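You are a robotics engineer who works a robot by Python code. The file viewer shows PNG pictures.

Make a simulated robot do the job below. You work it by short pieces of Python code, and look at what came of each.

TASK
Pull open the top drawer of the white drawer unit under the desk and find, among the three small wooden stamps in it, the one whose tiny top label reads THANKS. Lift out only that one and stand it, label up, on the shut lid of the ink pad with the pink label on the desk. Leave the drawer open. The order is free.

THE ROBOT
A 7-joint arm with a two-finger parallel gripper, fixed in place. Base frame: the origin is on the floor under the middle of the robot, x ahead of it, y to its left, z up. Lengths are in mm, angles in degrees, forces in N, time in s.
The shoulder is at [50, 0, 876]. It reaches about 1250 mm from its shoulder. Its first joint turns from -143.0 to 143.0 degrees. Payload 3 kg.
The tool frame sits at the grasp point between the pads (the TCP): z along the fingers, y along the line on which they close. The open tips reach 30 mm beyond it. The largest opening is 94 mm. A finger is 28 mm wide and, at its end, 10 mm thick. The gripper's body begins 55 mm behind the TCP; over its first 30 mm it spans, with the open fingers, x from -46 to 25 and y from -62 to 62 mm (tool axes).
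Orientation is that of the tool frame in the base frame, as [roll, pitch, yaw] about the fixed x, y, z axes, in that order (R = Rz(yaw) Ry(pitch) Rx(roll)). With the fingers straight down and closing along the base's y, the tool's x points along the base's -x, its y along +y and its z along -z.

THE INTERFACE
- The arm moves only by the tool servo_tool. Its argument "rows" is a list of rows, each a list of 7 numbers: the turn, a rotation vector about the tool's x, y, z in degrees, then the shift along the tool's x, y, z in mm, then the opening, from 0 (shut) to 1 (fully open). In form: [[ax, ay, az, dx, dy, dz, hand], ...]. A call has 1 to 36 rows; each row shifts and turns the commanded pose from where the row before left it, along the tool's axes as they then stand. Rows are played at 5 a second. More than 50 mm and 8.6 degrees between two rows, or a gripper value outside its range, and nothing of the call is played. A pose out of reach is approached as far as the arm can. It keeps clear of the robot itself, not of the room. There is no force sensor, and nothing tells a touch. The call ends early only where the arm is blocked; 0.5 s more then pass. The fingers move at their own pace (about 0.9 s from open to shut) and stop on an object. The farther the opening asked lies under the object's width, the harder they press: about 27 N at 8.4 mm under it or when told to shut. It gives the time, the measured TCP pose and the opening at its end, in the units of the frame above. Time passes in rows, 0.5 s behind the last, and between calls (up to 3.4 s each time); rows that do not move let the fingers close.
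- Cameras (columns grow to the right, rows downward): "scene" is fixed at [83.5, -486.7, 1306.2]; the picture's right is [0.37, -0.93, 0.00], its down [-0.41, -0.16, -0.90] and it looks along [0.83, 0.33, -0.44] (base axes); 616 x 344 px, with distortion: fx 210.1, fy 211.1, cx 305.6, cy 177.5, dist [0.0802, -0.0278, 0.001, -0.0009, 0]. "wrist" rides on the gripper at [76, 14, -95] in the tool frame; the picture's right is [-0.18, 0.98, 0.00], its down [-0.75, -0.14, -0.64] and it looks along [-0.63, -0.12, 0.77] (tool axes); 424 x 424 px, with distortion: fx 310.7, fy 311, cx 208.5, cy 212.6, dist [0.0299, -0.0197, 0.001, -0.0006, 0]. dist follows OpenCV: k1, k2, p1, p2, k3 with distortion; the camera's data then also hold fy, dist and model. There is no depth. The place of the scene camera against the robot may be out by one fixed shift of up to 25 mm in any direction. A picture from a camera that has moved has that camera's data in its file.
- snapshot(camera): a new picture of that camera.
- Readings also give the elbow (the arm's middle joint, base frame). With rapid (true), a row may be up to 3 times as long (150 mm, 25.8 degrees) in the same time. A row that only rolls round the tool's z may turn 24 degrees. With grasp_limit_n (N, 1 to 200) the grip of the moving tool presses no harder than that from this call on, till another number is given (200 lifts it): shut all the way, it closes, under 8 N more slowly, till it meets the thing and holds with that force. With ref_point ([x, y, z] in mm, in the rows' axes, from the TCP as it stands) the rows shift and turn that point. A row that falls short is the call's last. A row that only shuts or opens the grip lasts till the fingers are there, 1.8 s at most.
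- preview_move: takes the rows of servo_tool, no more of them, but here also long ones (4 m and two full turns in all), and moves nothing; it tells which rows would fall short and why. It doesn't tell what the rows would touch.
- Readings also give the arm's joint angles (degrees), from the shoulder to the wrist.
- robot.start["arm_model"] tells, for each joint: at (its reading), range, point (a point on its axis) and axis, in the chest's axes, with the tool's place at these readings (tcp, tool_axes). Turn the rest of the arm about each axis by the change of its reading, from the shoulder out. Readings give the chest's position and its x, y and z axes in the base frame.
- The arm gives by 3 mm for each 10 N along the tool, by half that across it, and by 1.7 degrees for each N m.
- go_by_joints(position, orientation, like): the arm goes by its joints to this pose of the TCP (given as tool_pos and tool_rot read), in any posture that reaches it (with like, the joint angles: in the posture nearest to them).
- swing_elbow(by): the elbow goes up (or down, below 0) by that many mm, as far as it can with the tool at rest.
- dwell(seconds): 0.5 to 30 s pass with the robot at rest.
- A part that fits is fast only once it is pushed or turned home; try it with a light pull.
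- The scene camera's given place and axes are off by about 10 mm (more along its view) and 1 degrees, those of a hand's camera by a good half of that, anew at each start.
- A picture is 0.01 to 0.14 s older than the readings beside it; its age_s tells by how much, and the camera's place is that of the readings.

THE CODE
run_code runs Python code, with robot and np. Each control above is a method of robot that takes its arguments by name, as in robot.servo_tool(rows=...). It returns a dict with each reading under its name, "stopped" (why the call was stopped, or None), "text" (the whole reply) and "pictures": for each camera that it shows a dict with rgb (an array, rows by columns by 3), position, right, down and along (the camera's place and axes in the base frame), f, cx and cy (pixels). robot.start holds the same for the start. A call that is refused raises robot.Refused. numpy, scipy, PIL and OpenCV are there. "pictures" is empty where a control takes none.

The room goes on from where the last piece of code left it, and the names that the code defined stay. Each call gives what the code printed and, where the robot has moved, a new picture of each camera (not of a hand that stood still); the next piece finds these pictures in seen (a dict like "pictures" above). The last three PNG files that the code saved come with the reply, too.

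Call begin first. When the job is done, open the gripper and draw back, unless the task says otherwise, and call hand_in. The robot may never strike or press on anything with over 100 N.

Request:
begin()

```text
The code runs in /workdir/runs/start0.
time: 0.0
tool_pos: [343.2, 546.9, 1028.9]
tool_rot: [-180.0, -0.1, 180.0]
grip_width: 94.1
joint angles: [-57.0, 10.0, -4.4, 20.0, 8.2, 23.2, 58.5]
elbow: [222.3, 352.1, 1410.6]
chest position: [0.5, 0.2, 961.0]
chest axes: [[1.0, 0.0003, 0.0], [-0.0003, 1.0, -0.0001], [0.0, 0.0001, 1.0]]
at 0 s; pictures: scene, wrist
```

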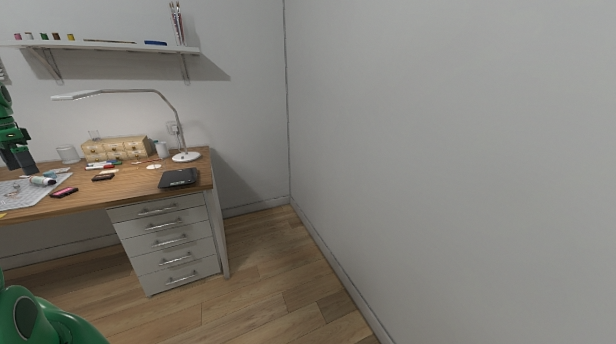

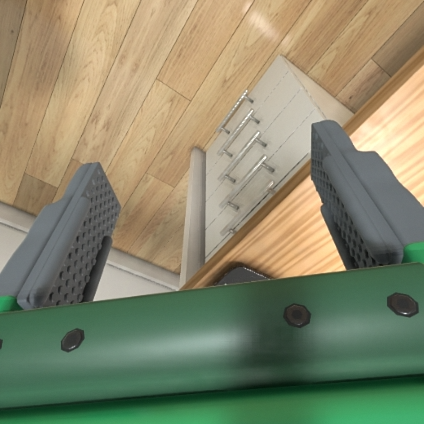

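```python
import numpy as np, cv2
from PIL import Image
s=robot.start
for k,v in s.items():
    if k!='pictures': print(k,':',v)
for c,p in s['pictures'].items():
    print(c,{k:v for k,v in p.items() if k!='rgb'})
im=s['pictures']['scene']['rgb']
Image.fromarray(im[60:320,0:300]).resize((1200,1040),Image.LANCZOS).save('a.png')
Image.fromarray(s['pictures']['wrist']['rgb']).resize((1060,1060),Image.LANCZOS).save('b.png')
```

```text
stopped : None
text : time: 0.0
tool_pos: [343.2, 546.9, 1028.9]
tool_rot: [-180.0, -0.1, 180.0]
grip_width: 94.1
joint angles: [-57.0, 10.0, -4.4, 20.0, 8.2, 23.2, 58.5]
elbow: [222.3, 352.1, 1410.6]
chest position: [0.5, 0.2, 961.0]
chest axes: [[1.0, 0.0003, 0.0], [-0.0003, 1.0, -0.0001], [0.0, 0.0001, 1.0]]
time : 0.0
tool_pos : [343.2, 546.9, 1028.9]
tool_rot : [-180.0, -0.1, 180.0]
grip_width : 94.1
joint angles : [-57.0, 10.0, -4.4, 20.0, 8.2, 23.2, 58.5]
elbow : [222.3, 352.1, 1410.6]
chest position : [0.5, 0.2, 961.0]
chest axes : [[1.0, 0.0003, 0.0], [-0.0003, 1.0, -0.0001], [0.0, 0.0001, 1.0]]
arm_model : {'at': [-56.97, 10.01, -4.42, 20.04, 8.16, 23.22, 58.54], 'range': [[-141.0, 141.0], [-24.0, 37.0], [-36.0, 36.0], [-17.0, 37.0], [-164.0, 164.0], [-39.0, 39.0], [-172.0, 172.0]], 'point': [[50.0, -0.1, -84.8], [73.0, 35.3, 157.7], [112.2, 107.2, 299.2], [220.7, 347.9, 447.5], [260.7, 413.4, 419.1], [342.3, 546.9, 263.7], [342.3, 546.9, 203.7]], 'axis': [[0.0, 0.0001, -1.0], [-2.515, 1.6354, 0.0], [0.9441, 1.4518, -1.0004], [-3.4812, 1.8969, -0.5323], [0.4891, 0.8003, -0.3468], [-2.5598, 1.5645, 0.0001], [0.0003, 0.0006, -1.0]], 'slides': [False, False, False, False, False, False, False], 'tcp': [342.3, 547.0, 68.7], 'tool_axes': [[-1.0, -0.0005, -0.0003], [-0.0005, 1.0, 0.0006], [0.0003, 0.0006, -1.0]]}
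scene {'position': array([  83.5, -486.7, 1306.2]), 'right': array([ 0.3675, -0.93  ,  0.    ]), 'down': array([-0.4097, -0.1619, -0.8977]), 'along': array([ 0.8349,  0.3299, -0.4405]), 'f': 210.1, 'cx': 305.6, 'cy': 177.5, 'fy': 211.1, 'dist': array([ 0.0802, -0.0278,  0.001 , -0.0009,  0.    ]), 'model': 'radial', 'age_s': 0.041}
wrist {'position': array([ 267.5,  559.5, 1125.4]), 'right': array([1.830e-01, 9.832e-01, 6.000e-04]), 'down': array([ 0.7535, -0.1406,  0.6423]), 'along': array([ 0.6315, -0.1171, -0.7665]), 'f': 310.7, 'cx': 208.5, 'cy': 212.6, 'fy': 311.0, 'dist': array([ 0.0299, -0.0197,  0.001 , -0.0006,  0.    ]), 'model': 'radial', 'age_s': 0.04}
at 0 s; pictures: a.png, b.png
```

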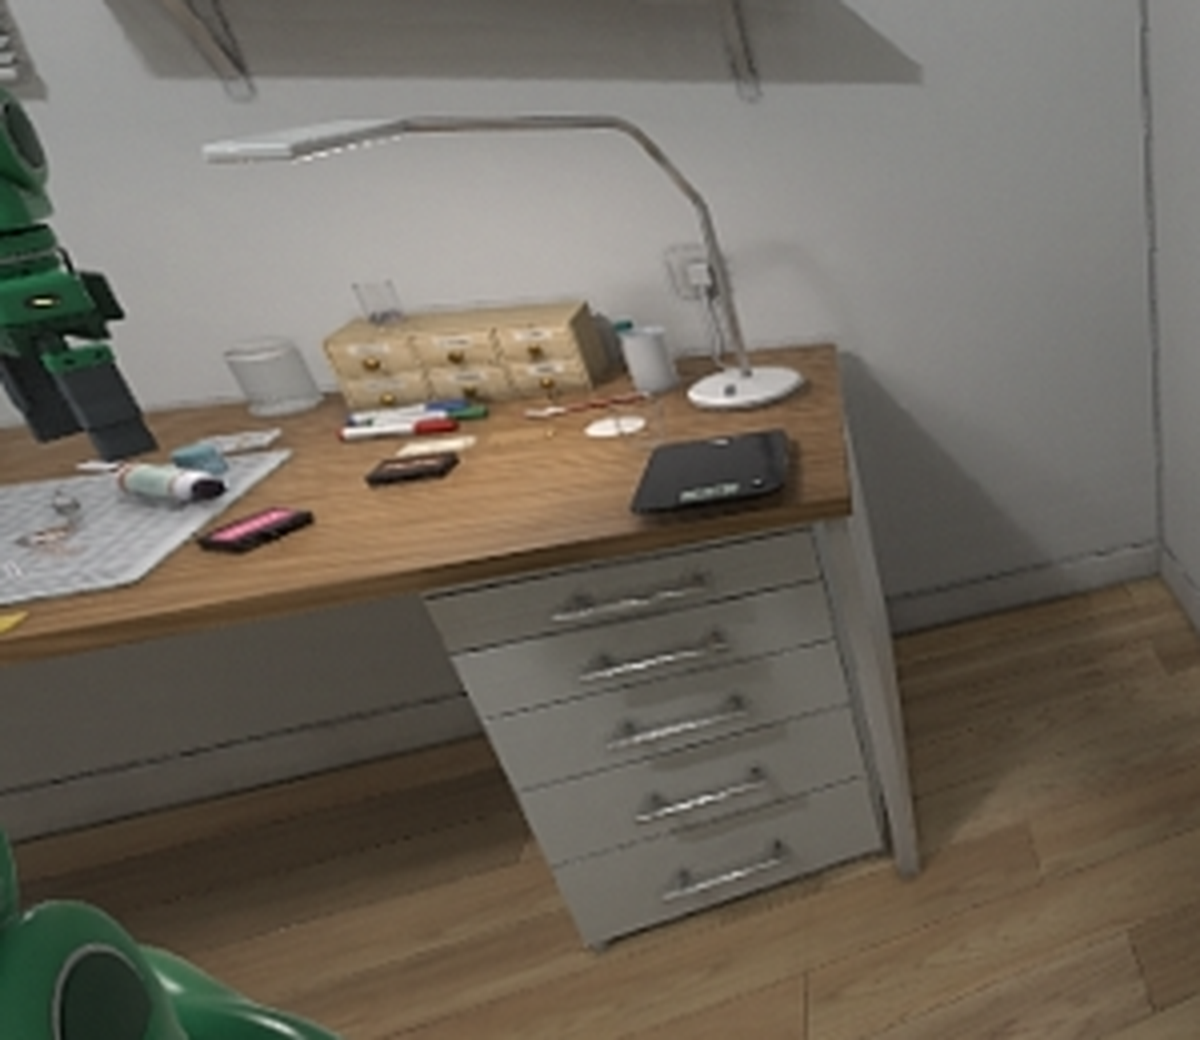

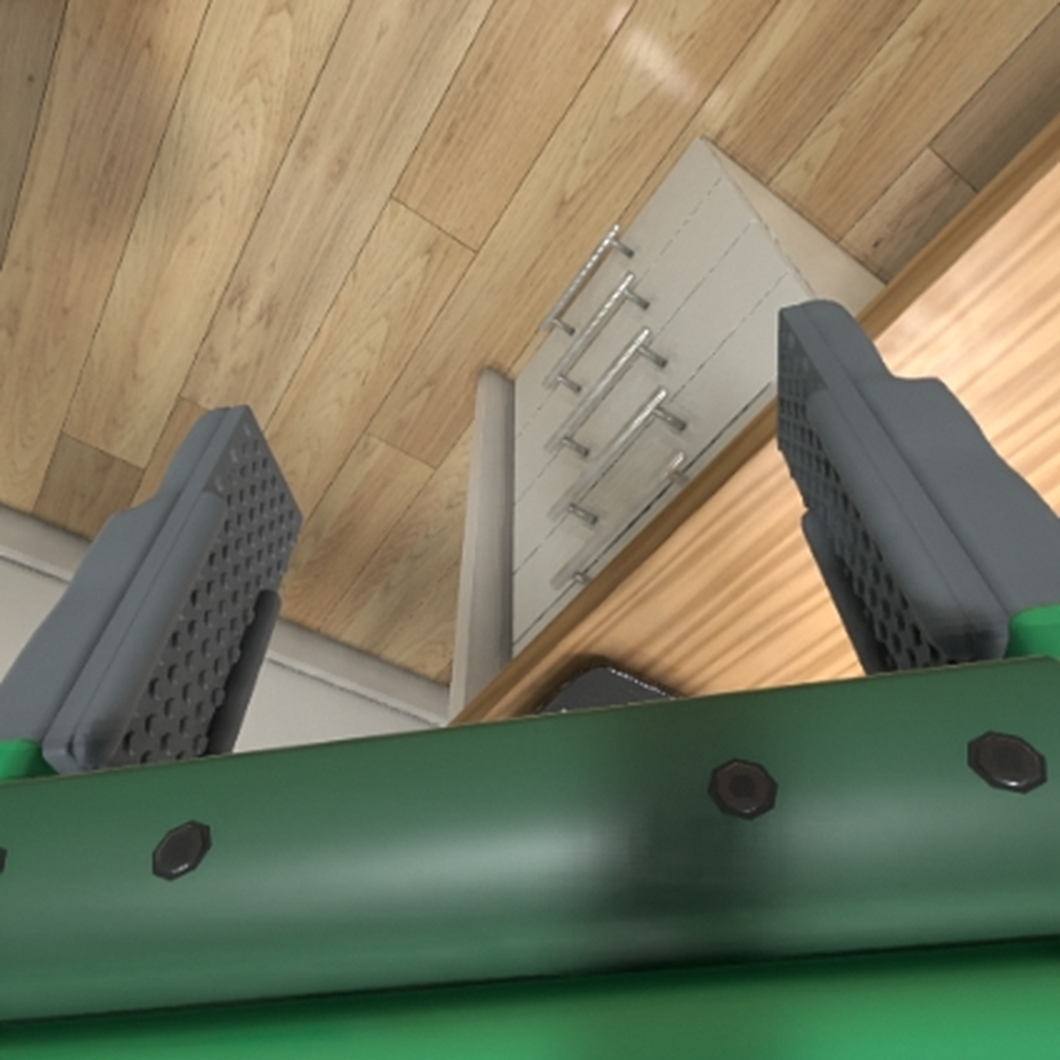

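```python
from scipy.spatial.transform import Rotation as Rot
from scipy.optimize import least_squares
np.set_printoptions(precision=2,suppress=True)
def Kd(p): return np.array([[p['f'],0,p['cx']],[0,p['fy'],p['cy']],[0,0,1.]]),np.array(p['dist'],float)
def camR(p): return np.array([p['right'],p['down'],p['along']],float).T
def ray(p,u,v):
    K,d=Kd(p)
    x=cv2.undistortPointsIter(np.array([[[u,v]]],float),K,d,None,None,(3,100,1e-9))[0,0]
    r=camR(p)@np.array([x[0],x[1],1.]); return np.array(p['position'],float),r/np.linalg.norm(r)
def proj(p,X):
    X=np.atleast_2d(np.array(X,float)); K,d=Kd(p)
    Y=(X-p['position'])@camR(p)
    return cv2.projectPoints(Y,np.zeros(3),np.zeros(3),K,d)[0][:,0]
def onz(p,u,v,z):
    o,r=ray(p,u,v); return o+r*(z-o[2])/r[2]
def tri(obs):
    A=np.zeros((3,3));b=np.zeros(3);rs=[ray(*o) for o in obs]
    for o,r in rs:
        M=np.eye(3)-np.outer(r,r);A+=M;b+=M@o
    X=np.linalg.solve(A,b)
    return X,[round(float(np.linalg.norm(np.cross(X-o,r))),1) for o,r in rs]
S0=s['pictures']['scene'];W0=s['pictures']['wrist']
sc=lambda x,y:(S0,(x+.5)/4-.5,60+(y+.5)/4-.5)
wr=lambda x,y:(W0,(x+.5)/2.5-.5,(y+.5)/2.5-.5)
for n,a,b in [('h1L',(553,617),(682,455)),('h1R',(708,590),(553,585)),('h2L',(583,679),(664,390)),('h2R',(724,648),(550,519)),('h3L',(611,746),(647,330)),('h3R',(744,711),(547,449)),('h5L',(667,896),(617,227)),('h5R',(783,858),(542,330)),('botL',(590,946),(700,138)),('leg',(908,876),(487,370))]:
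    print(n,tri([sc(*a),wr(*b)]))
for z in (720,740,760):
  print(z,[onz(*sc(*a),z) for a in [(0,640),(425,570),(850,497),(835,346),(255,525),(412,466)]])
  print(z,[onz(*wr(*a),z) for a in [(1058,150),(470,722)]])
```

```text
h1L (array([604.59, 614.6 , 664.97]), [6.1, 6.1])
h1R (array([721.01, 502.43, 657.74]), [5.2, 5.2])
h2L (array([608.77, 615.22, 565.18]), [6.1, 6.1])
h2R (array([719.95, 502.32, 567.01]), [2.6, 2.6])
h3L (array([609.73, 615.07, 451.52]), [5.7, 5.7])
h3R (array([719.32, 502.57, 455.11]), [4.2, 4.2])
h5L (array([608.48, 613.82, 165.7 ]), [2.4, 2.4])
h5R (array([717.  , 503.09, 170.77]), [0.9, 0.9])
botL (array([551.39, 730.56,  76.32]), [1.7, 1.7])
leg (array([838.9 , 398.1 ,  27.03]), [2.5, 2.5])
720 [array([ 324.98, 1037.67,  720.  ]), array([579.99, 766.88, 720.  ]), array([914.18, 432.7 , 720.  ]), array([1463.43,  985.48,  720.  ]), array([ 571.7 , 1097.22,  720.  ]), array([ 758.22, 1114.96,  720.  ])]
720 [array([413.67, 793.86, 720.  ]), array([800.79, 415.37, 720.  ])]
740 [array([316.74, 985.66, 740.  ]), array([563.05, 724.11, 740.  ]), array([885.84, 401.33, 740.  ]), array([1416.35,  935.26,  740.  ]), array([ 555.04, 1043.18,  740.  ]), array([ 735.2 , 1060.32,  740.  ])]
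740 [array([406.46, 782.3 , 740.  ]), array([774.48, 422.48, 740.  ])]
760 [array([308.51, 933.65, 760.  ]), array([546.11, 681.34, 760.  ]), array([857.5 , 369.96, 760.  ]), array([1369.27,  885.03,  760.  ]), array([538.38, 989.14, 760.  ]), array([ 712.18, 1005.67,  760.  ])]
760 [array([399.25, 770.74, 760.  ]), array([748.17, 429.59, 760.  ])]
at 0 s; pictures: none, as the robot has not moved
```

```python
cur={'p':np.array(s['tool_pos'],float),'R':Rot.from_euler('xyz',s['tool_rot'],degrees=True).as_matrix(),'g':1.0}
last=s
def meas(r): return np.array(r['tool_pos'],float),Rot.from_euler('xyz',r['tool_rot'],degrees=True).as_matrix()
def mkrows(p0,R0,p1,R1,g0,g1,step=30,ang=6,n=None):
    rv=Rot.from_matrix(R0.T@R1).as_rotvec()
    if n is None: n=int(max(1,np.ceil(np.linalg.norm(p1-p0)/step),np.ceil(np.degrees(np.linalg.norm(rv))/ang)))
    rows=[];R=R0.copy();dR=Rot.from_rotvec(rv/n).as_matrix()
    for i in range(n):
        d=R.T@((p1-p0)/n)
        rows.append([*map(float,np.degrees(rv/n)),*map(float,d),float(g0+(g1-g0)*(i+1)/n)]);R=R@dR
    return rows
def show(r):
    print('t',r['time'],'pos',r['tool_pos'],'rot',r['tool_rot'],'w',r['grip_width'],'q',r['joint angles'],'elbow',r['elbow'],'stop',r['stopped'])
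def move(p=None,R=None,g=None,step=30,ang=6,pad=0,quiet=False,**kw):
    global last
    p0,R0=meas(last)
    p=cur['p'] if p is None else np.array(p,float); R=cur['R'] if R is None else R; g=cur['g'] if g is None else g
    rows=mkrows(p0,R0,p,R,g,g,step,ang)+[[0,0,0,0,0,0,float(g)]]*pad
    for i in range(0,len(rows),36):
        r=robot.servo_tool(rows=rows[i:i+36],**kw); last=r
        if r['stopped']: print(r['text']); break
    cur.update(p=p,R=R,g=g)
    pm,Rm=meas(r)
    if not quiet:
        show(r); print('  err',pm-p,round(float(np.degrees(np.linalg.norm(Rot.from_matrix(Rm.T@R).as_rotvec()))),2))
    return r
def prev(ws):
    p0,R0=meas(last);rows=[]
    for p,R in ws:
        rows+=mkrows(p0,R0,np.array(p,float),R,1,1,step=120,ang=20);p0,R0=np.array(p,float),R
    r=robot.preview_move(rows=rows);print(len(rows),r['text']);return r
def Rdown(az,tilt=0):
    # fingers down, tilted by `tilt` toward azimuth az; camera on the near side
    a=np.radians(az);t=np.radians(tilt);f=np.array([np.cos(a),np.sin(a),0]);up=np.array([0,0,1.])
    z=-up*np.cos(t)+f*np.sin(t);y=np.cross(up,f);x=np.cross(y,z);return np.array([x,y,z]).T
pics={}
def snap(name,cam='wrist'):
    r=robot.snapshot(camera=cam);pics[name]=r['pictures'][cam];return pics[name]
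def save(p,fn,box=None,k=2.5,rot=False):
    im=Image.fromarray(p['rgb'])
    if box: im=im.crop(box)
    im=im.resize((int(im.width*k),int(im.height*k)),Image.LANCZOS)
    if rot: im=im.rotate(180)
    im.save(fn)
pics['S0']=S0;pics['W0']=W0
prev([((400,620,1060),Rdown(65,20))])
r=move((400,620,1060),Rdown(65,20))
print(r.keys(), r['pictures'].keys())
save(snap('d1'),'a.png')
```

```text
4 every row is in reach
t 2.9 pos [398.7, 619.8, 1060.6] rot [180.0, 20.1, -115.0] w 94.1 q [-64.4, 10.1, 4.0, 19.9, -6.4, 16.7, -2.6] elbow [257.6, 331.9, 1407.4] stop None
  err [-1.3 -0.2  0.6] 0.1
dict_keys(['stopped', 'text', 'time', 'tool_pos', 'tool_rot', 'grip_width', 'joint angles', 'elbow', "joints allow a turn about the tool's z of", 'chest position', 'chest axes', 'pictures']) dict_keys([])
at 3 s; pictures: scene, wrist, a.png
```

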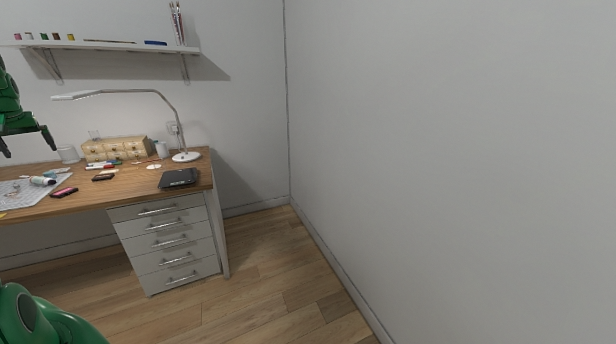

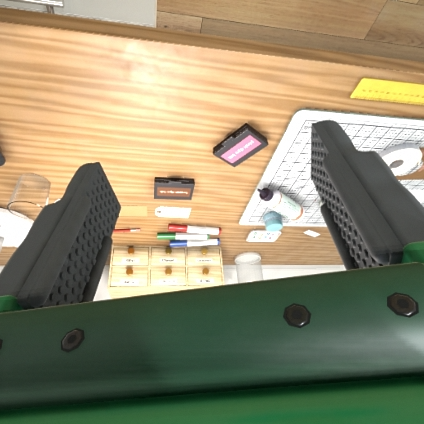

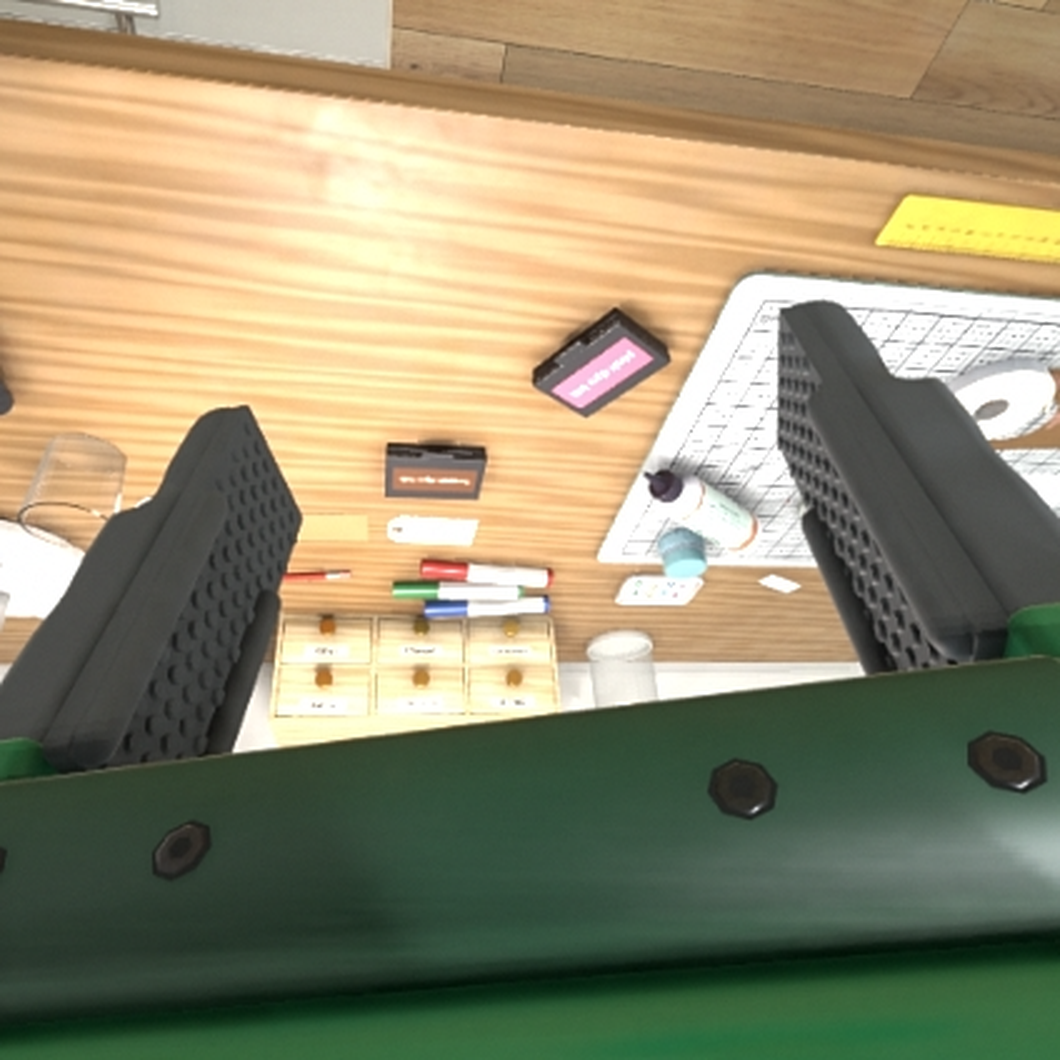

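```python
P=lambda n,x,y,k=2.5,ox=0,oy=0:(pics[n],ox+(x+.5)/k-.5,oy+(y+.5)/k-.5)
print(tri([P('d1',602,374),sc(255,525)]),tri([P('d1',432,481),sc(412,466)]))
r=move((450,830,960),Rdown(70,0))
save(snap('d2'),'a.png')
```

```text
(array([496.7 , 865.58, 805.18]), [3.5, 3.5]) (array([663.88, 901.27, 795.03]), [5.3, 5.3])
t 5.7 pos [438.2, 777.4, 987.6] rot [-179.6, 5.0, -111.3] w 94.1 q [-61.8, 28.1, -1.1, -6.1, 0.2, 38.3, -4.7] elbow [313.7, 522.8, 1176.5] stop None
  err [-11.8 -52.6  27.6] 5.19
at 6 s; pictures: scene, wrist, a.png
```

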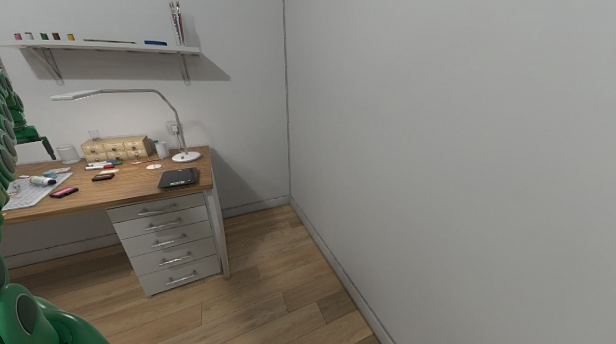

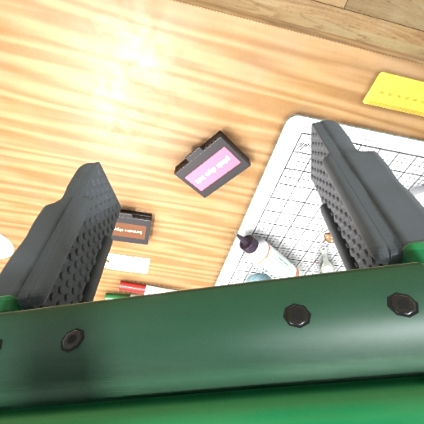

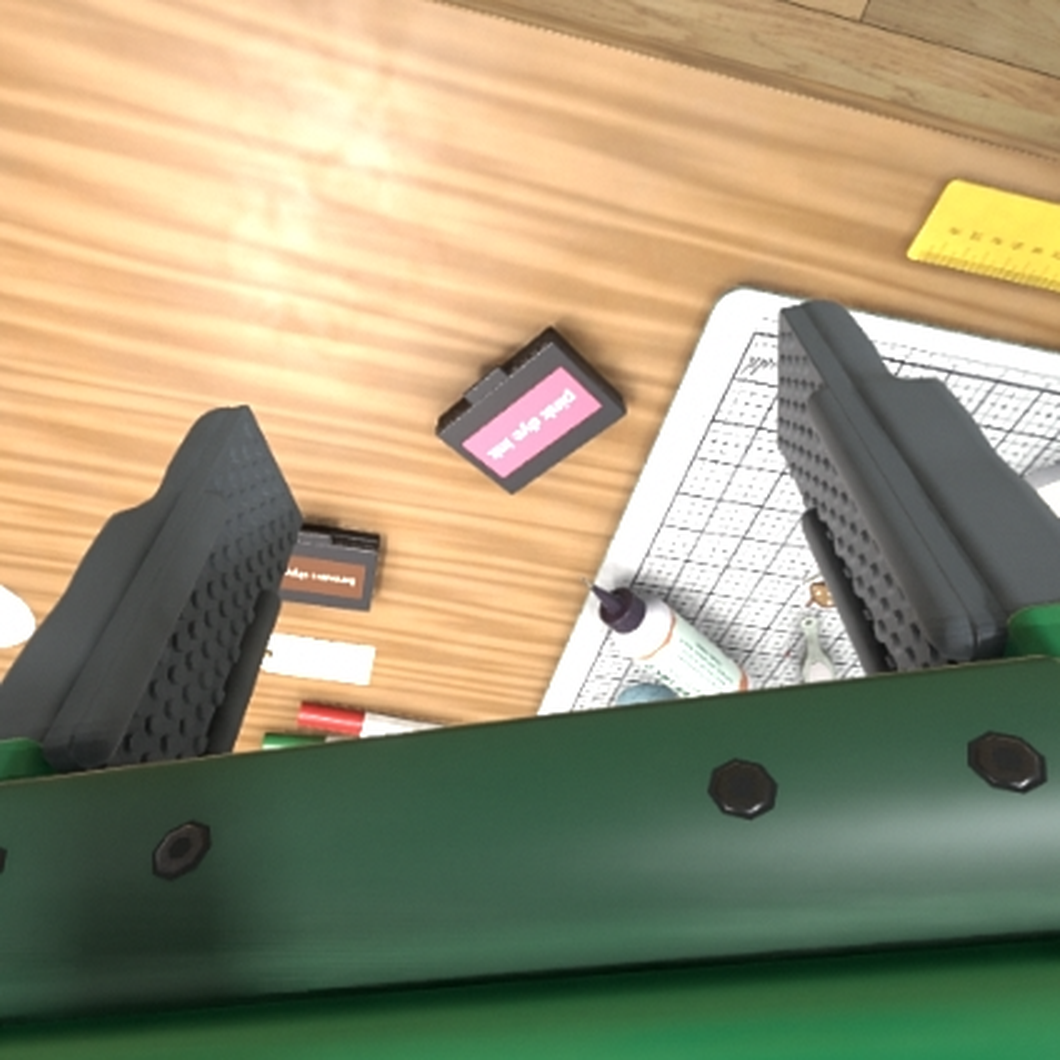

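```python
print(r['text'])
save(pics['d1'],'a.png',(200,110,280,180),12);save(pics['d2'],'b.png',(165,120,260,205),11)
for a,b in [((622,337),(562,367)),((655,359),(602,406)),((578,409),(505,479)),((550,389),(462,444)),((586,417),(512,494)),((670,360),(627,412)),((876,244),(908,257)),((908,196),(955,181))]:
    print(tri([P('d1',*a),P('d2',*b)]))
```

```text
time: 5.7
tool_pos: [438.2, 777.4, 987.6]
tool_rot: [-179.6, 5.0, -111.3]
grip_width: 94.1
joint angles: [-61.8, 28.1, -1.1, -6.1, 0.2, 38.3, -4.7]
elbow: [313.7, 522.8, 1176.5]
out of reach, approached as far as the arm can: row 7 (row 7: joint 6 at its end (1 is at the shoulder); short by 30.0 mm and 3.0 degrees)
joints allow a turn about the tool's z of: [170.0, -160.0]
chest position: [0.6, 0.2, 961.0]
chest axes: [[1.0, 0.0004, -0.0001], [-0.0004, 1.0, -0.0001], [0.0001, 0.0001, 1.0]]
(array([484.65, 887.58, 762.5 ]), [0.4, 0.4])
(array([476.22, 913.81, 768.11]), [1.0, 1.0])
(array([544.98, 931.64, 762.68]), [0.6, 0.6])
(array([549.56, 899.72, 763.27]), [0.2, 0.2])
(array([545.24, 941.01, 764.88]), [0.6, 0.6])
(array([469.68, 926.98, 762.87]), [0.2, 0.2])
(array([331.78, 927.44, 750.16]), [0.5, 0.5])
(array([308.58, 903.87, 750.36]), [0.2, 0.2])
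at 6 s; pictures: a.png, b.png
```

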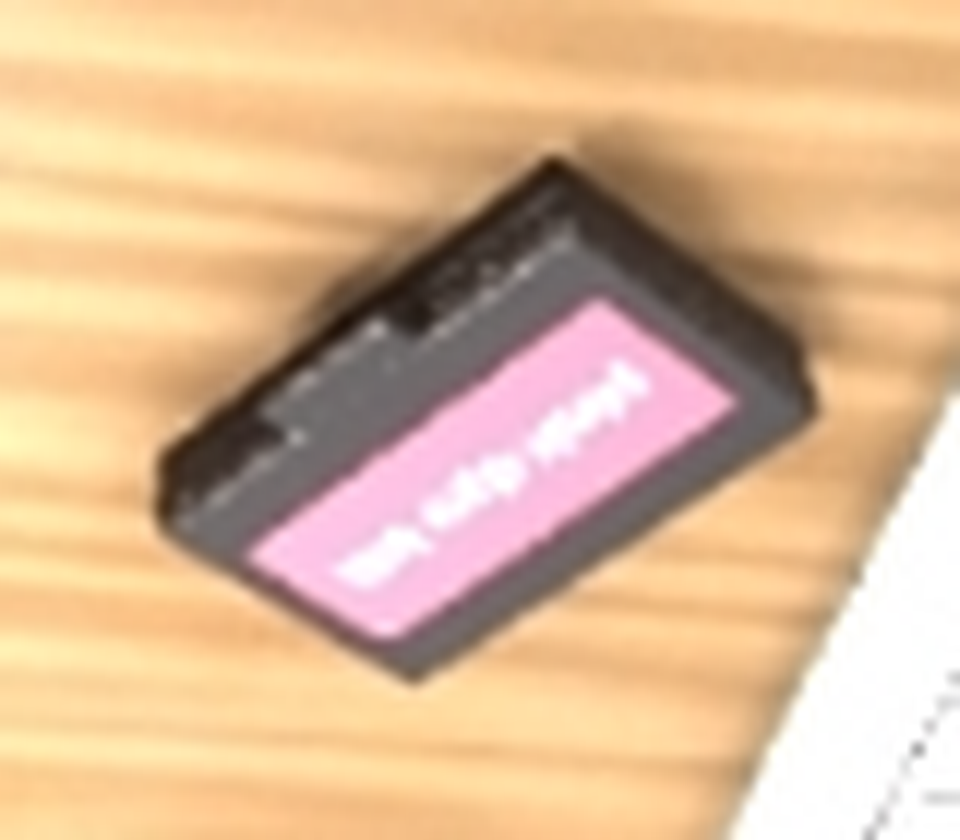

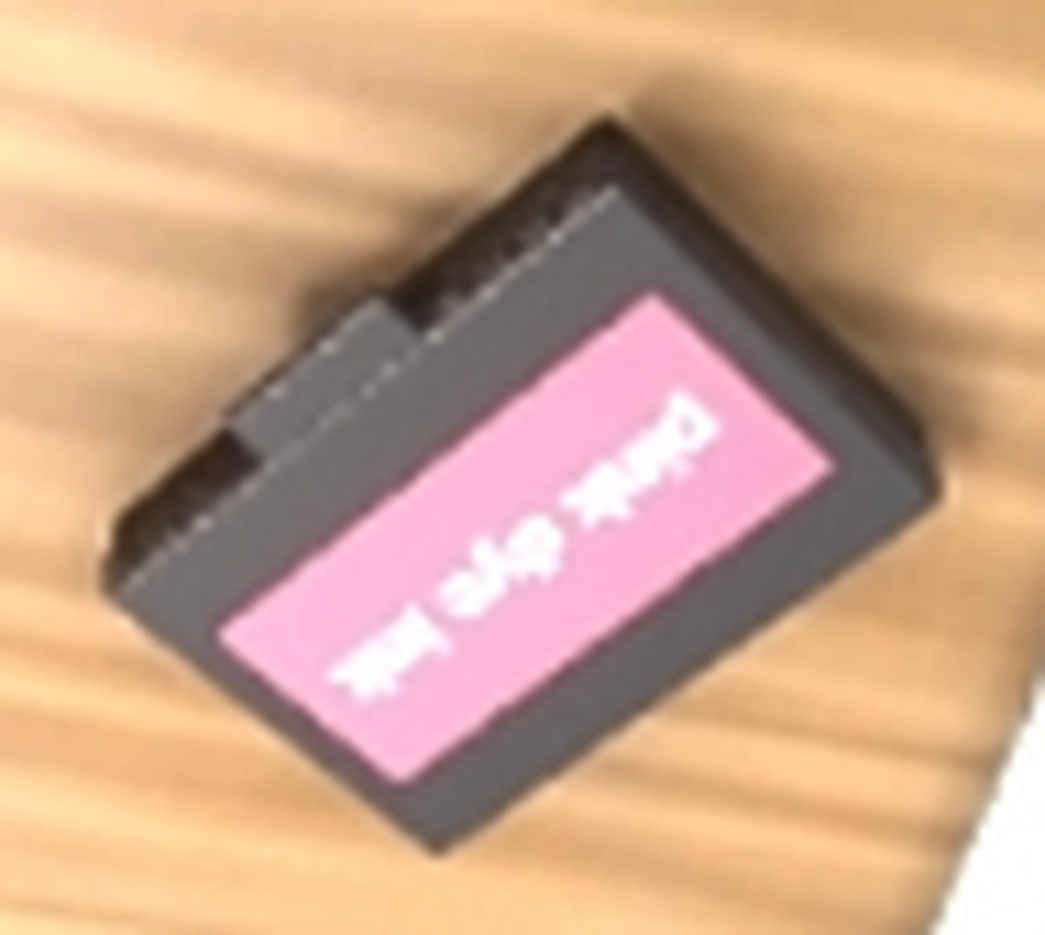

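```python
for a,b in [((602,296),(654,292)),((738,403),(836,466)),((390,642),(402,786)),((246,556),(217,634)),((415,686),(438,856)),((820,410),(944,492))]:
    print(tri([P('d1',*a,12,200,110),P('d2',*b,11,165,120)]))
for t in (0,10,20,30,40,50):
    print('tilt',t);prev([((430,740,950),Rdown(63,t+10)),((513,909,850),Rdown(63,t)),((513,909,795),Rdown(63,t))])
```

```text
(array([482.94, 885.45, 765.16]), [0.8, 0.8])
(array([477.01, 914.65, 766.4 ]), [0.5, 0.5])
(array([541.85, 927.46, 767.22]), [0.7, 0.7])
(array([547.15, 896.29, 768.24]), [0.3, 0.3])
(array([544.71, 939.87, 766.36]), [0.6, 0.6])
(array([469.17, 925.69, 764.19]), [0.4, 0.4])
tilt 0
4 would fall short: row 2, 3, 4 (row 2: the arm can't take that pose from this posture; short by 37.0 mm and 2.0 degrees; no clear posture reaches the last pose from here)
tilt 10
4 would fall short: row 3, 4 (row 3: the arm can't take that pose from this posture; short by 100.0 mm and 4.0 degrees; no clear posture reaches the last pose from here; it does with the tool turned by [27.0, -14.0, 0.0] degrees about the base axes)
tilt 20
5 would fall short: row 4, 5 (row 4: the arm can't take that pose from this posture; short by 58.0 mm and 3.0 degrees; no clear posture reaches the last pose from here; it does with the tool turned by [28.0, 8.0, 7.0] degrees about the base axes)
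tilt 30
5 would fall short: row 4, 5 (row 4: the arm can't take that pose from this posture; short by 21.0 mm and 1.0 degrees; no clear posture reaches the last pose from here; it does with the tool turned by [14.0, 3.0, 5.0] degrees about the base axes)
tilt 40
6 every row is in reach
tilt 50
6 every row is in reach
at 6 s; pictures: scene, wrist
```

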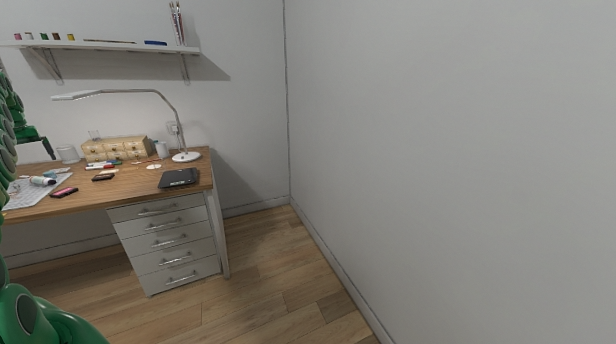

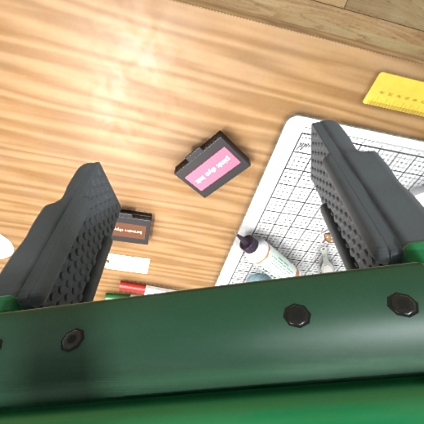

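```python
nn=np.array([1,1,0])/2**.5; tt=np.array([1,-1,0])/2**.5; up=np.array([0,0,1.])
prev([((430,560,950),Rdown(55,20)),((500,400,780),Rdown(48,30))])
move((430,560,950),Rdown(55,20),step=40)
move((500,400,780),Rdown(48,30),step=40)
save(snap('h1'),'a.png',rot=True)
```

```text
5 every row is in reach
t 8.4 pos [432.0, 557.6, 947.2] rot [179.7, 20.1, -125.0] w 94.1 q [-49.6, 10.4, -7.4, 24.6, 22.5, 10.3, -12.9] elbow [251.6, 348.4, 1358.8] stop None
  err [ 2.  -2.4 -2.8] 0.32
t 10.1 pos [497.5, 400.8, 780.9] rot [180.0, 29.8, -131.8] w 94.1 q [-42.1, 12.9, 7.8, 32.6, 8.5, -6.4, -27.8] elbow [396.0, 236.7, 1247.4] stop None
  err [-2.5  0.8  0.9] 0.28
at 10 s; pictures: scene, wrist, a.png
```

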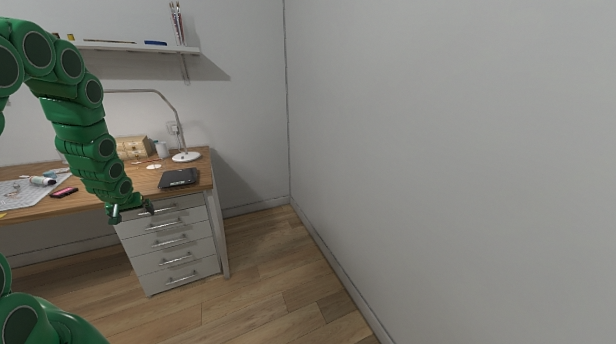

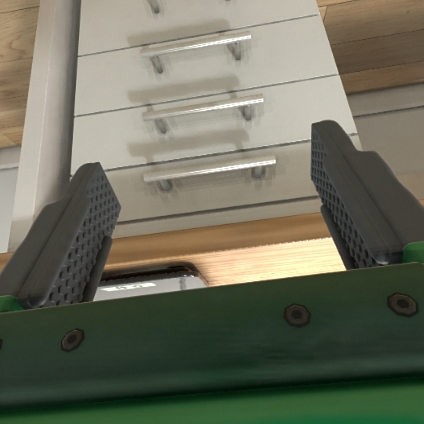

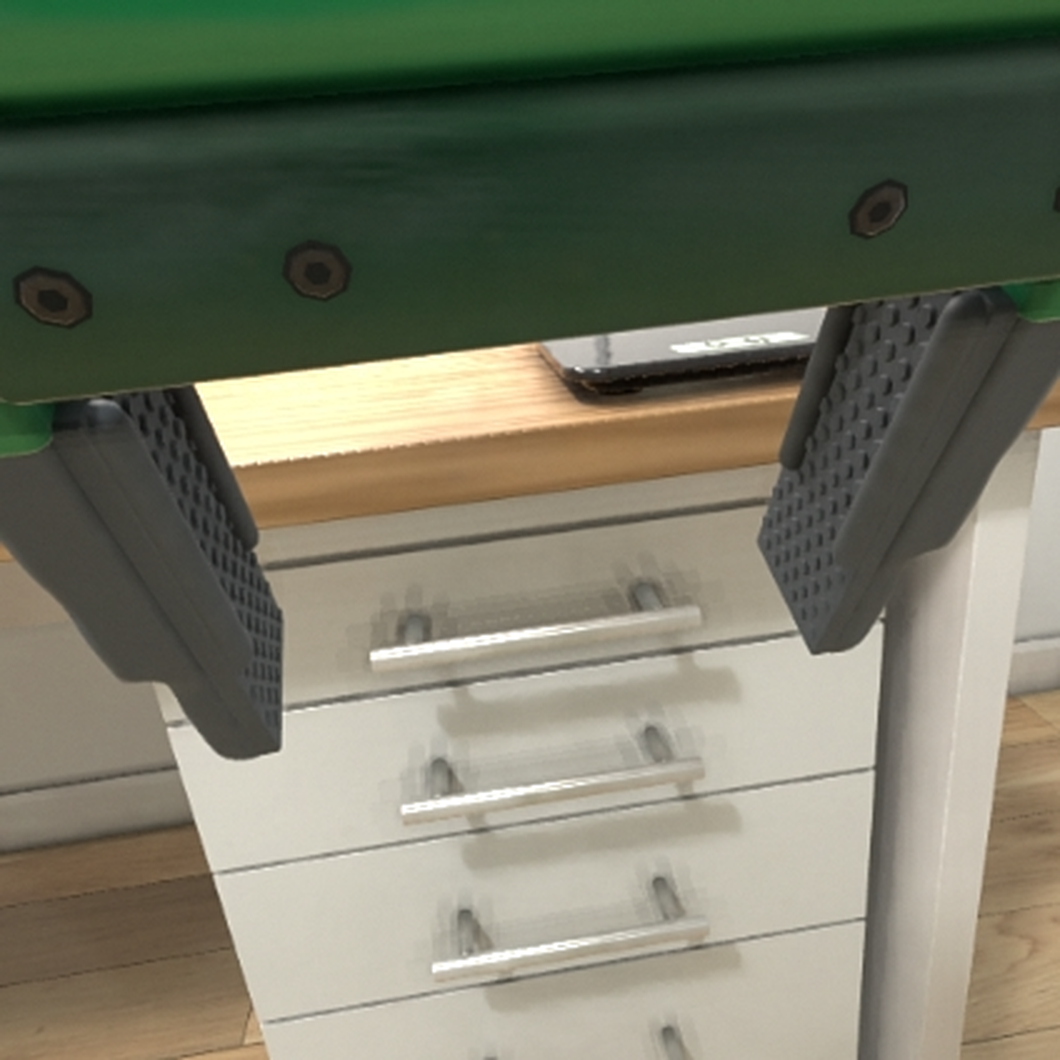

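```python
Pr=lambda n,x,y:P(n,1059-x,1059-y)
def ntz(X): return np.array([X@nn,X@tt,X[2]])
for n,a,b in [('h1L',(371,660),(682,455)),('h1R',(701,615),(553,585)),('h2L',(402,813),(664,390)),('h2R',(704,768),(550,519)),('h3L',(433,971),(647,330)),('h3R',(708,927),(547,449)),('p2L',(441,770),(681,425)),('p2R',(652,738),(594,520)),('p3L',(466,919),(664,363)),('p3R',(662,887),(586,452))]:
    X,e=tri([Pr('h1',*a),wr(*b)]);print(n,X,ntz(X),e)
for a in [(240,465),(780,392)]: print(ntz(onz(*Pr('h1',*a),749)))
for a in [(1058,150),(470,722)]: print(ntz(onz(*wr(*a),749)))
for a in [(0,55),(1059,185)]: print(ntz(onz(*P('d1',*a),749)))
def Rside(az,tilt,sgn):
    return Rdown(az,tilt)@Rot.from_euler('z',90*sgn,degrees=True).as_matrix()
H=np.array([663,558,662.])
for tilt in (90,75,60):
  for sgn in (1,-1):
    print(tilt,sgn,Rside(45,tilt,sgn)[:,0])
    prev([(H-150*nn+40*up,Rside(45,tilt,sgn)),(H,Rside(45,tilt,sgn)),(H-300*nn,Rside(45,tilt,sgn))])
```

```text
h1L [615.34 618.16 636.49] [872.21  -1.99 636.49] [1.8, 1.8]
h1R [736.65 499.98 634.11] [874.43 167.35 634.11] [0.2, 0.2]
h2L [615.58 617.91 540.18] [872.21  -1.65 540.18] [0.9, 0.9]
h2R [738.45 500.11 537.83] [875.8  168.53 537.83] [1.3, 1.3]
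h3L [616.5  617.71 423.14] [872.72  -0.86 423.14] [1.0, 1.0]
h3R [737.45 500.12 419.46] [875.1  167.81 419.46] [0.5, 0.5]
p2L [656.9  630.9  535.17] [910.61  18.39 535.17] [0.6, 0.6]
p2R [750.87 541.78 534.08] [914.04 147.85 534.08] [1.1, 1.1]
p3L [658.78 632.26 416.39] [912.9   18.75 416.39] [0.7, 0.7]
p3R [752.02 541.19 415.34] [914.43 149.08 415.34] [0.4, 0.4]
[843.99 -35.81 749.  ]
[863.74 203.29 749.  ]
[ 834.61 -264.37  749.  ]
[840.26 238.27 749.  ]
[846.66  40.04 749.  ]
[ 840.35 -505.79  749.  ]
90 1 [-0.71  0.71 -0.  ]
11 every row is in reach
90 -1 [ 0.71 -0.71 -0.  ]
11 every row is in reach
75 1 [-0.71  0.71 -0.  ]
11 would fall short: row 11 (row 11: joint 3, 4 at its end (1 is at the shoulder); short by 13.0 mm and 1.0 degrees; no clear posture reaches the last pose from here; it does with the tool turned by [3.0, 3.0, 15.0] degrees about the base axes)
75 -1 [ 0.71 -0.71 -0.  ]
10 would fall short: row 10 (row 10: joint 3, 4 at its end (1 is at the shoulder); short by 12.0 mm and 0.0 degrees; no clear posture reaches the last pose from here; it does with the tool turned by [11.0, -11.0, 0.0] degrees about the base axes)
60 1 [-0.71  0.71 -0.  ]
10 would fall short: row 10 (row 10: joint 4 at its end (1 is at the shoulder); short by 45.0 mm and 0.0 degrees; no clear posture reaches the last pose from here; it does with the tool turned by [5.0, 5.0, 13.0] degrees about the base axes)
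60 -1 [ 0.71 -0.71 -0.  ]
10 would fall short: row 10 (row 10: joint 4 at its end (1 is at the shoulder); short by 49.0 mm and 0.0 degrees; no clear posture reaches the last pose from here; it does with the tool turned by [5.0, 5.0, 13.0] degrees about the base axes)
at 10 s; pictures: scene, wrist
```

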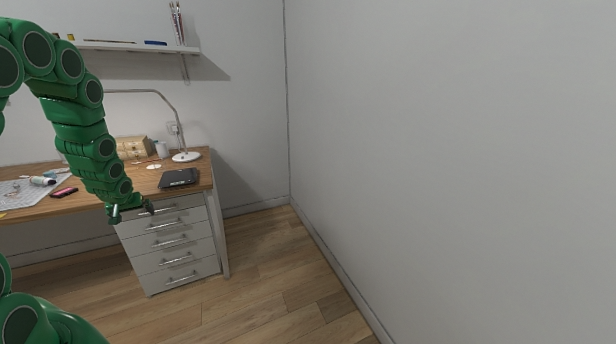

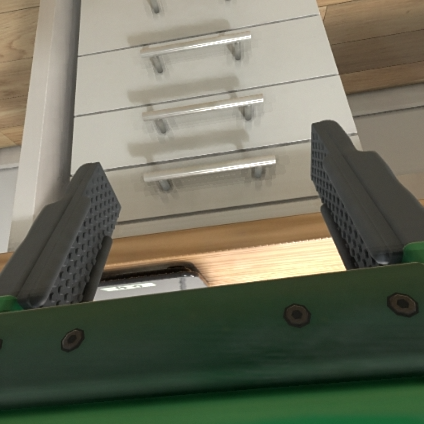

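```python
def W(n,t,z): return n*nn+t*tt+z*up
Rh=Rside(45.6,90,1)
prev([(W(720,83,680),Rh),(W(770,83,636),Rh),(W(862,83,636),Rh),(W(600,83,636),Rh),(W(520,83,636),Rh)])
move(W(720,83,680),Rh,g=0.6)
move(W(775,83,636),Rh)
save(snap('h2'),'a.png')
```

```text
12 every row is in reach
t 14.3 pos [568.8, 451.1, 677.8] rot [89.6, 0.0, 135.6] w 55.8 q [-54.6, 27.4, 30.1, 29.0, -51.4, -33.0, 68.6] elbow [446.4, 186.7, 928.3] stop None
  err [ 0.99  0.67 -2.2 ] 0.4
t 15.4 pos [606.3, 489.1, 637.1] rot [90.3, 0.0, 135.6] w 55.8 q [-64.3, 29.6, 26.8, 24.8, -35.2, -32.0, 84.4] elbow [425.5, 268.3, 903.2] stop None
  err [-0.4  -0.22  1.1 ] 0.3
at 15 s; pictures: scene, wrist, a.png
```

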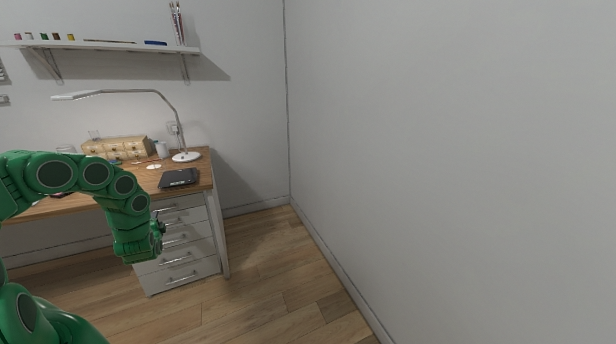

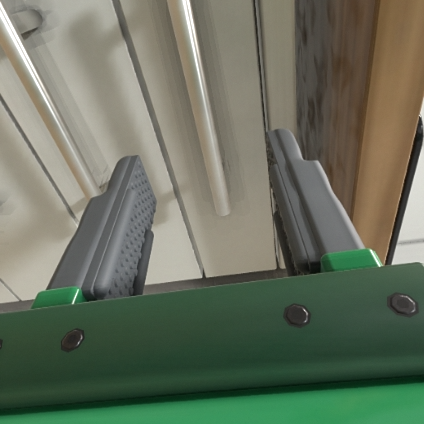

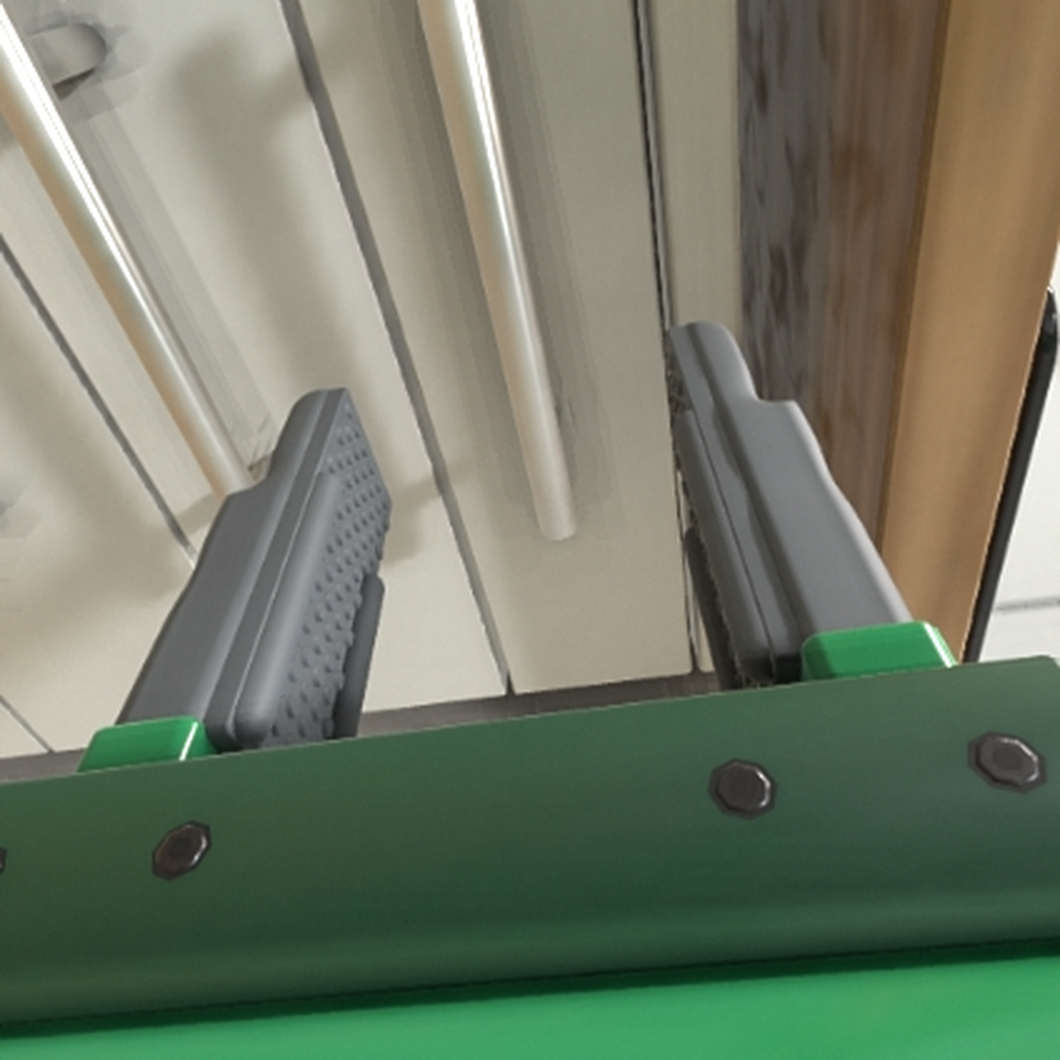

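```python
print(proj(pics['h2'],[W(872.2,-2,636.5),W(873.3,83,635.3),W(874.4,167.4,634.1)])*2.5+.75)
X,e=tri([P('h2',560,535),Pr('h1',701,615),wr(553,585)]);print(ntz(X),e)
def onn(p,u,v,n):
    o,r=ray(p,u,v); return o+r*(n-o@nn)/(r@nn)
for a in [(447,0),(500,250),(560,535)]: print(ntz(onn(*P('h2',*a),873.5)))
for a in [(292,0),(508,692),(636,0),(695,668),(738,0)]: print(ntz(onn(*P('h2',*a),911)))
for a in [(283,718),(790,634),(270,566),(765,503),(168,725),(882,621)]: print(ntz(onn(*Pr('h1',*a),911)))
move(W(825,83,636),Rh,step=20)
save(snap('h3'),'a.png')
```

```text
[[ 440.19 -171.36]
 [ 520.28  276.85]
 [ 565.18  528.81]]
[874.97 168.49 632.78] [1.5, 1.2, 0.4]
[873.5   23.57 631.19]
[873.5   75.51 631.57]
[873.5  168.91 632.13]
[911.    19.42 589.83]
[911.   288.66 590.22]
[911.    34.82 672.9 ]
[911.   286.71 675.98]
[911.    39.43 697.42]
[911.   -64.85 584.78]
[911.   231.51 594.18]
[911.   -52.87 677.18]
[911.   215.58 677.84]
[ 911.   -126.68  590.61]
[911.   287.29 594.62]
t 16.4 pos [641.0, 524.2, 637.7] rot [90.1, 0.1, 135.9] w 55.8 q [-65.9, 30.5, 23.6, 22.1, -27.1, -30.0, 91.1] elbow [424.3, 309.5, 898.1] stop None
  err [-1.05 -0.47  1.7 ] 0.33
at 16 s; pictures: scene, wrist, a.png
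```

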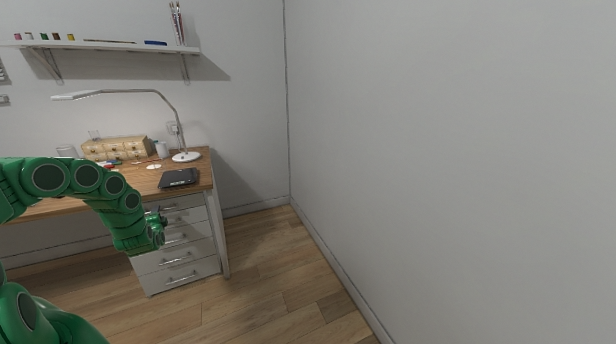

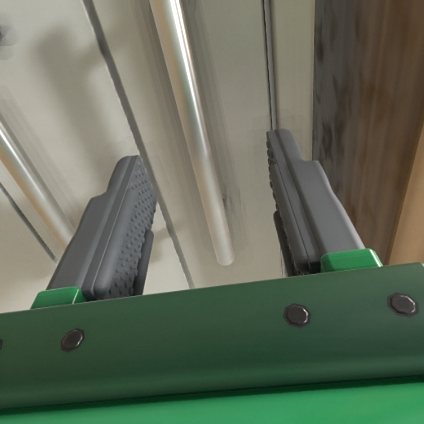

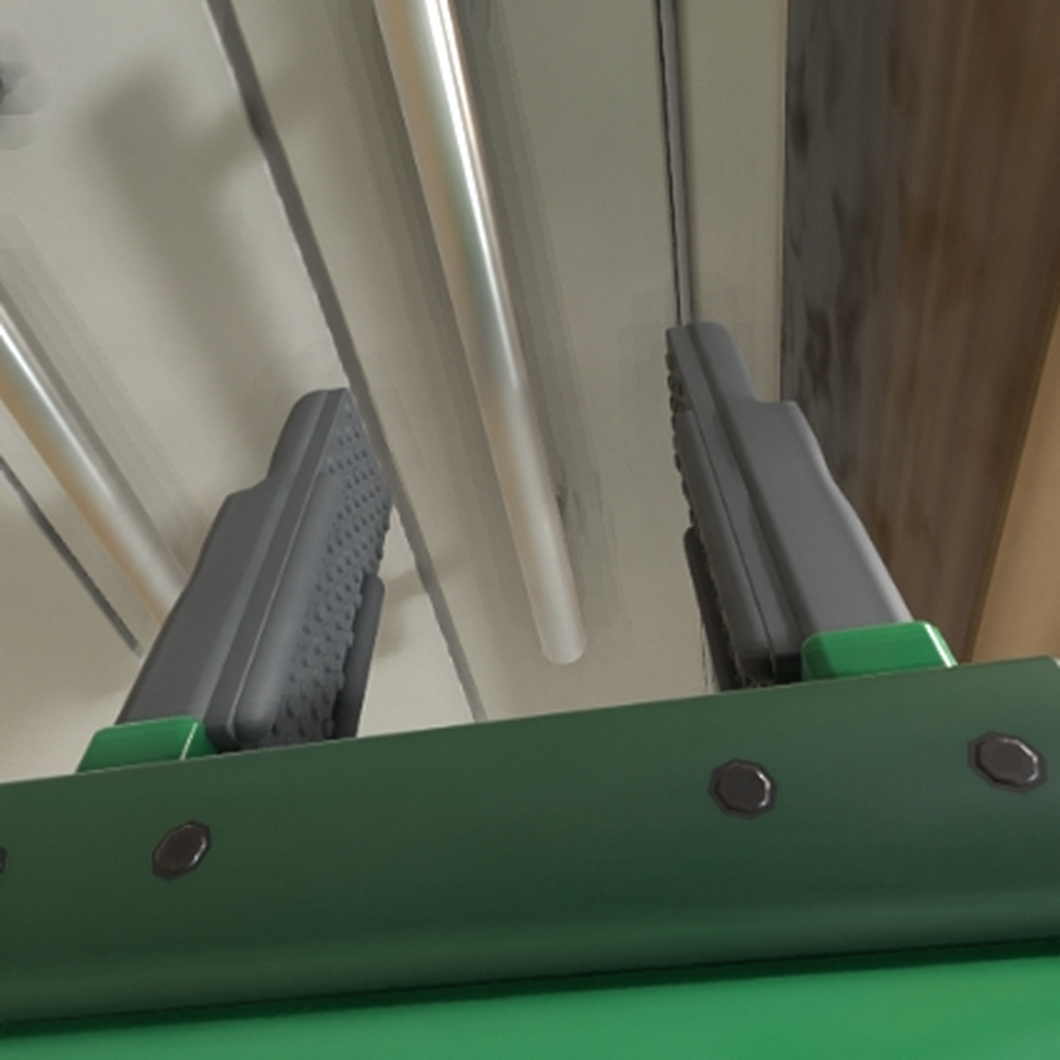

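```python
pm,Rm=meas(last);p=pics['h3']
camT=dict(p);camT['position']=Rm.T@(p['position']-pm)
for k in('right','down','along'):camT[k]=Rm.T@p[k]
print({k:camT[k] for k in('position','right','down','along')})
tips=[((14,-27.9,30),(347,389)),((-14,-27.9,30),(390,497)),((14,27.9,30),(668,328)),((14,-47,30),(247,406)),((-14,-47,30),(302,516)),((14,47,30),(780,311)),((-14,47,30),(779,445))]
for X,uv in tips:
    o,r_=ray(camT,(uv[0]+.5)/2.5-.5,(uv[1]+.5)/2.5-.5)
    print(X,uv,proj(camT,X)[0]*2.5+.75,o+r_*(30-o[2])/r_[2])
X,e=tri([P('h3',565,655),P('h2',560,535),Pr('h1',701,615),wr(553,585)]);print(ntz(X),e)
X,e=tri([P('h3',565,655),P('h2',560,535)]);print(ntz(X),e)
for a in [(412,0),(476,250),(565,655)]: print(ntz(onn(*P('h3',*a),873.5)))
```

```text
{'position': array([ 75.35,  14.27, -93.68]), 'right': array([-0.18,  0.98,  0.  ]), 'down': array([-0.75, -0.14, -0.64]), 'along': array([-0.63, -0.12,  0.76])}
(14, -27.9, 30) (347, 389) [352.28 375.77] [ 11.62 -29.7   30.  ]
(-14, -27.9, 30) (390, 497) [397.31 498.56] [-13.36 -29.24  30.  ]
(14, 27.9, 30) (668, 328) [667.82 321.97] [12.9  27.85 30.  ]
(14, -47, 30) (247, 406) [250.55 392.83] [ 11.54 -48.75  30.  ]
(-14, -47, 30) (302, 516) [306.58 512.12] [-14.8  -48.29  30.  ]
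(14, 47, 30) (780, 311) [783.69 301.91] [12.49 46.44 30.  ]
(-14, 47, 30) (779, 445) [778.92 441.29] [-14.86  47.03  30.  ]
[873.97 168.35 633.31] [1.4, 1.4, 1.3, 1.1]
[870.81 166.77 633.17] [0.8, 0.8]
[873.5   18.24 632.38]
[873.5   57.04 633.7 ]
[873.5  169.83 633.6 ]
at 16 s; pictures: none, as the robot has not moved
```

```python
move(W(866,83,633.5),Rh,step=12,pad=1)
move(pad=1)
r=robot.servo_tool(rows=[[0,0,0,0,0,0,0.0]]+[[0,0,0,0,0,0,0.0]]*2);last=r;cur['g']=0.0;show(r);print(ntz(meas(r)[0]))
save(snap('h4'),'a.png')
```

```text
t 17.6 pos [673.0, 554.4, 632.1] rot [90.0, -0.1, 135.2] w 55.8 q [-66.3, 31.8, 20.6, 19.5, -20.1, -27.9, 96.0] elbow [421.4, 337.1, 887.7] stop None
  err [ 1.96  0.74 -1.4 ] 0.41
t 18.2 pos [670.1, 553.6, 634.4] rot [90.0, 0.1, 135.8] w 55.8 q [-66.0, 31.6, 20.8, 19.7, -21.2, -28.0, 95.7] elbow [422.8, 337.1, 888.5] stop None
  err [-0.94 -0.06  0.9 ] 0.22
t 19.3 pos [668.2, 552.2, 634.7] rot [90.1, 0.0, 135.5] w 12.0 q [-66.0, 31.5, 20.8, 19.8, -21.2, -28.1, 95.5] elbow [422.9, 336.0, 890.9] stop None
[862.95  82.02 634.7 ]
at 19 s; pictures: scene, wrist, a.png
```

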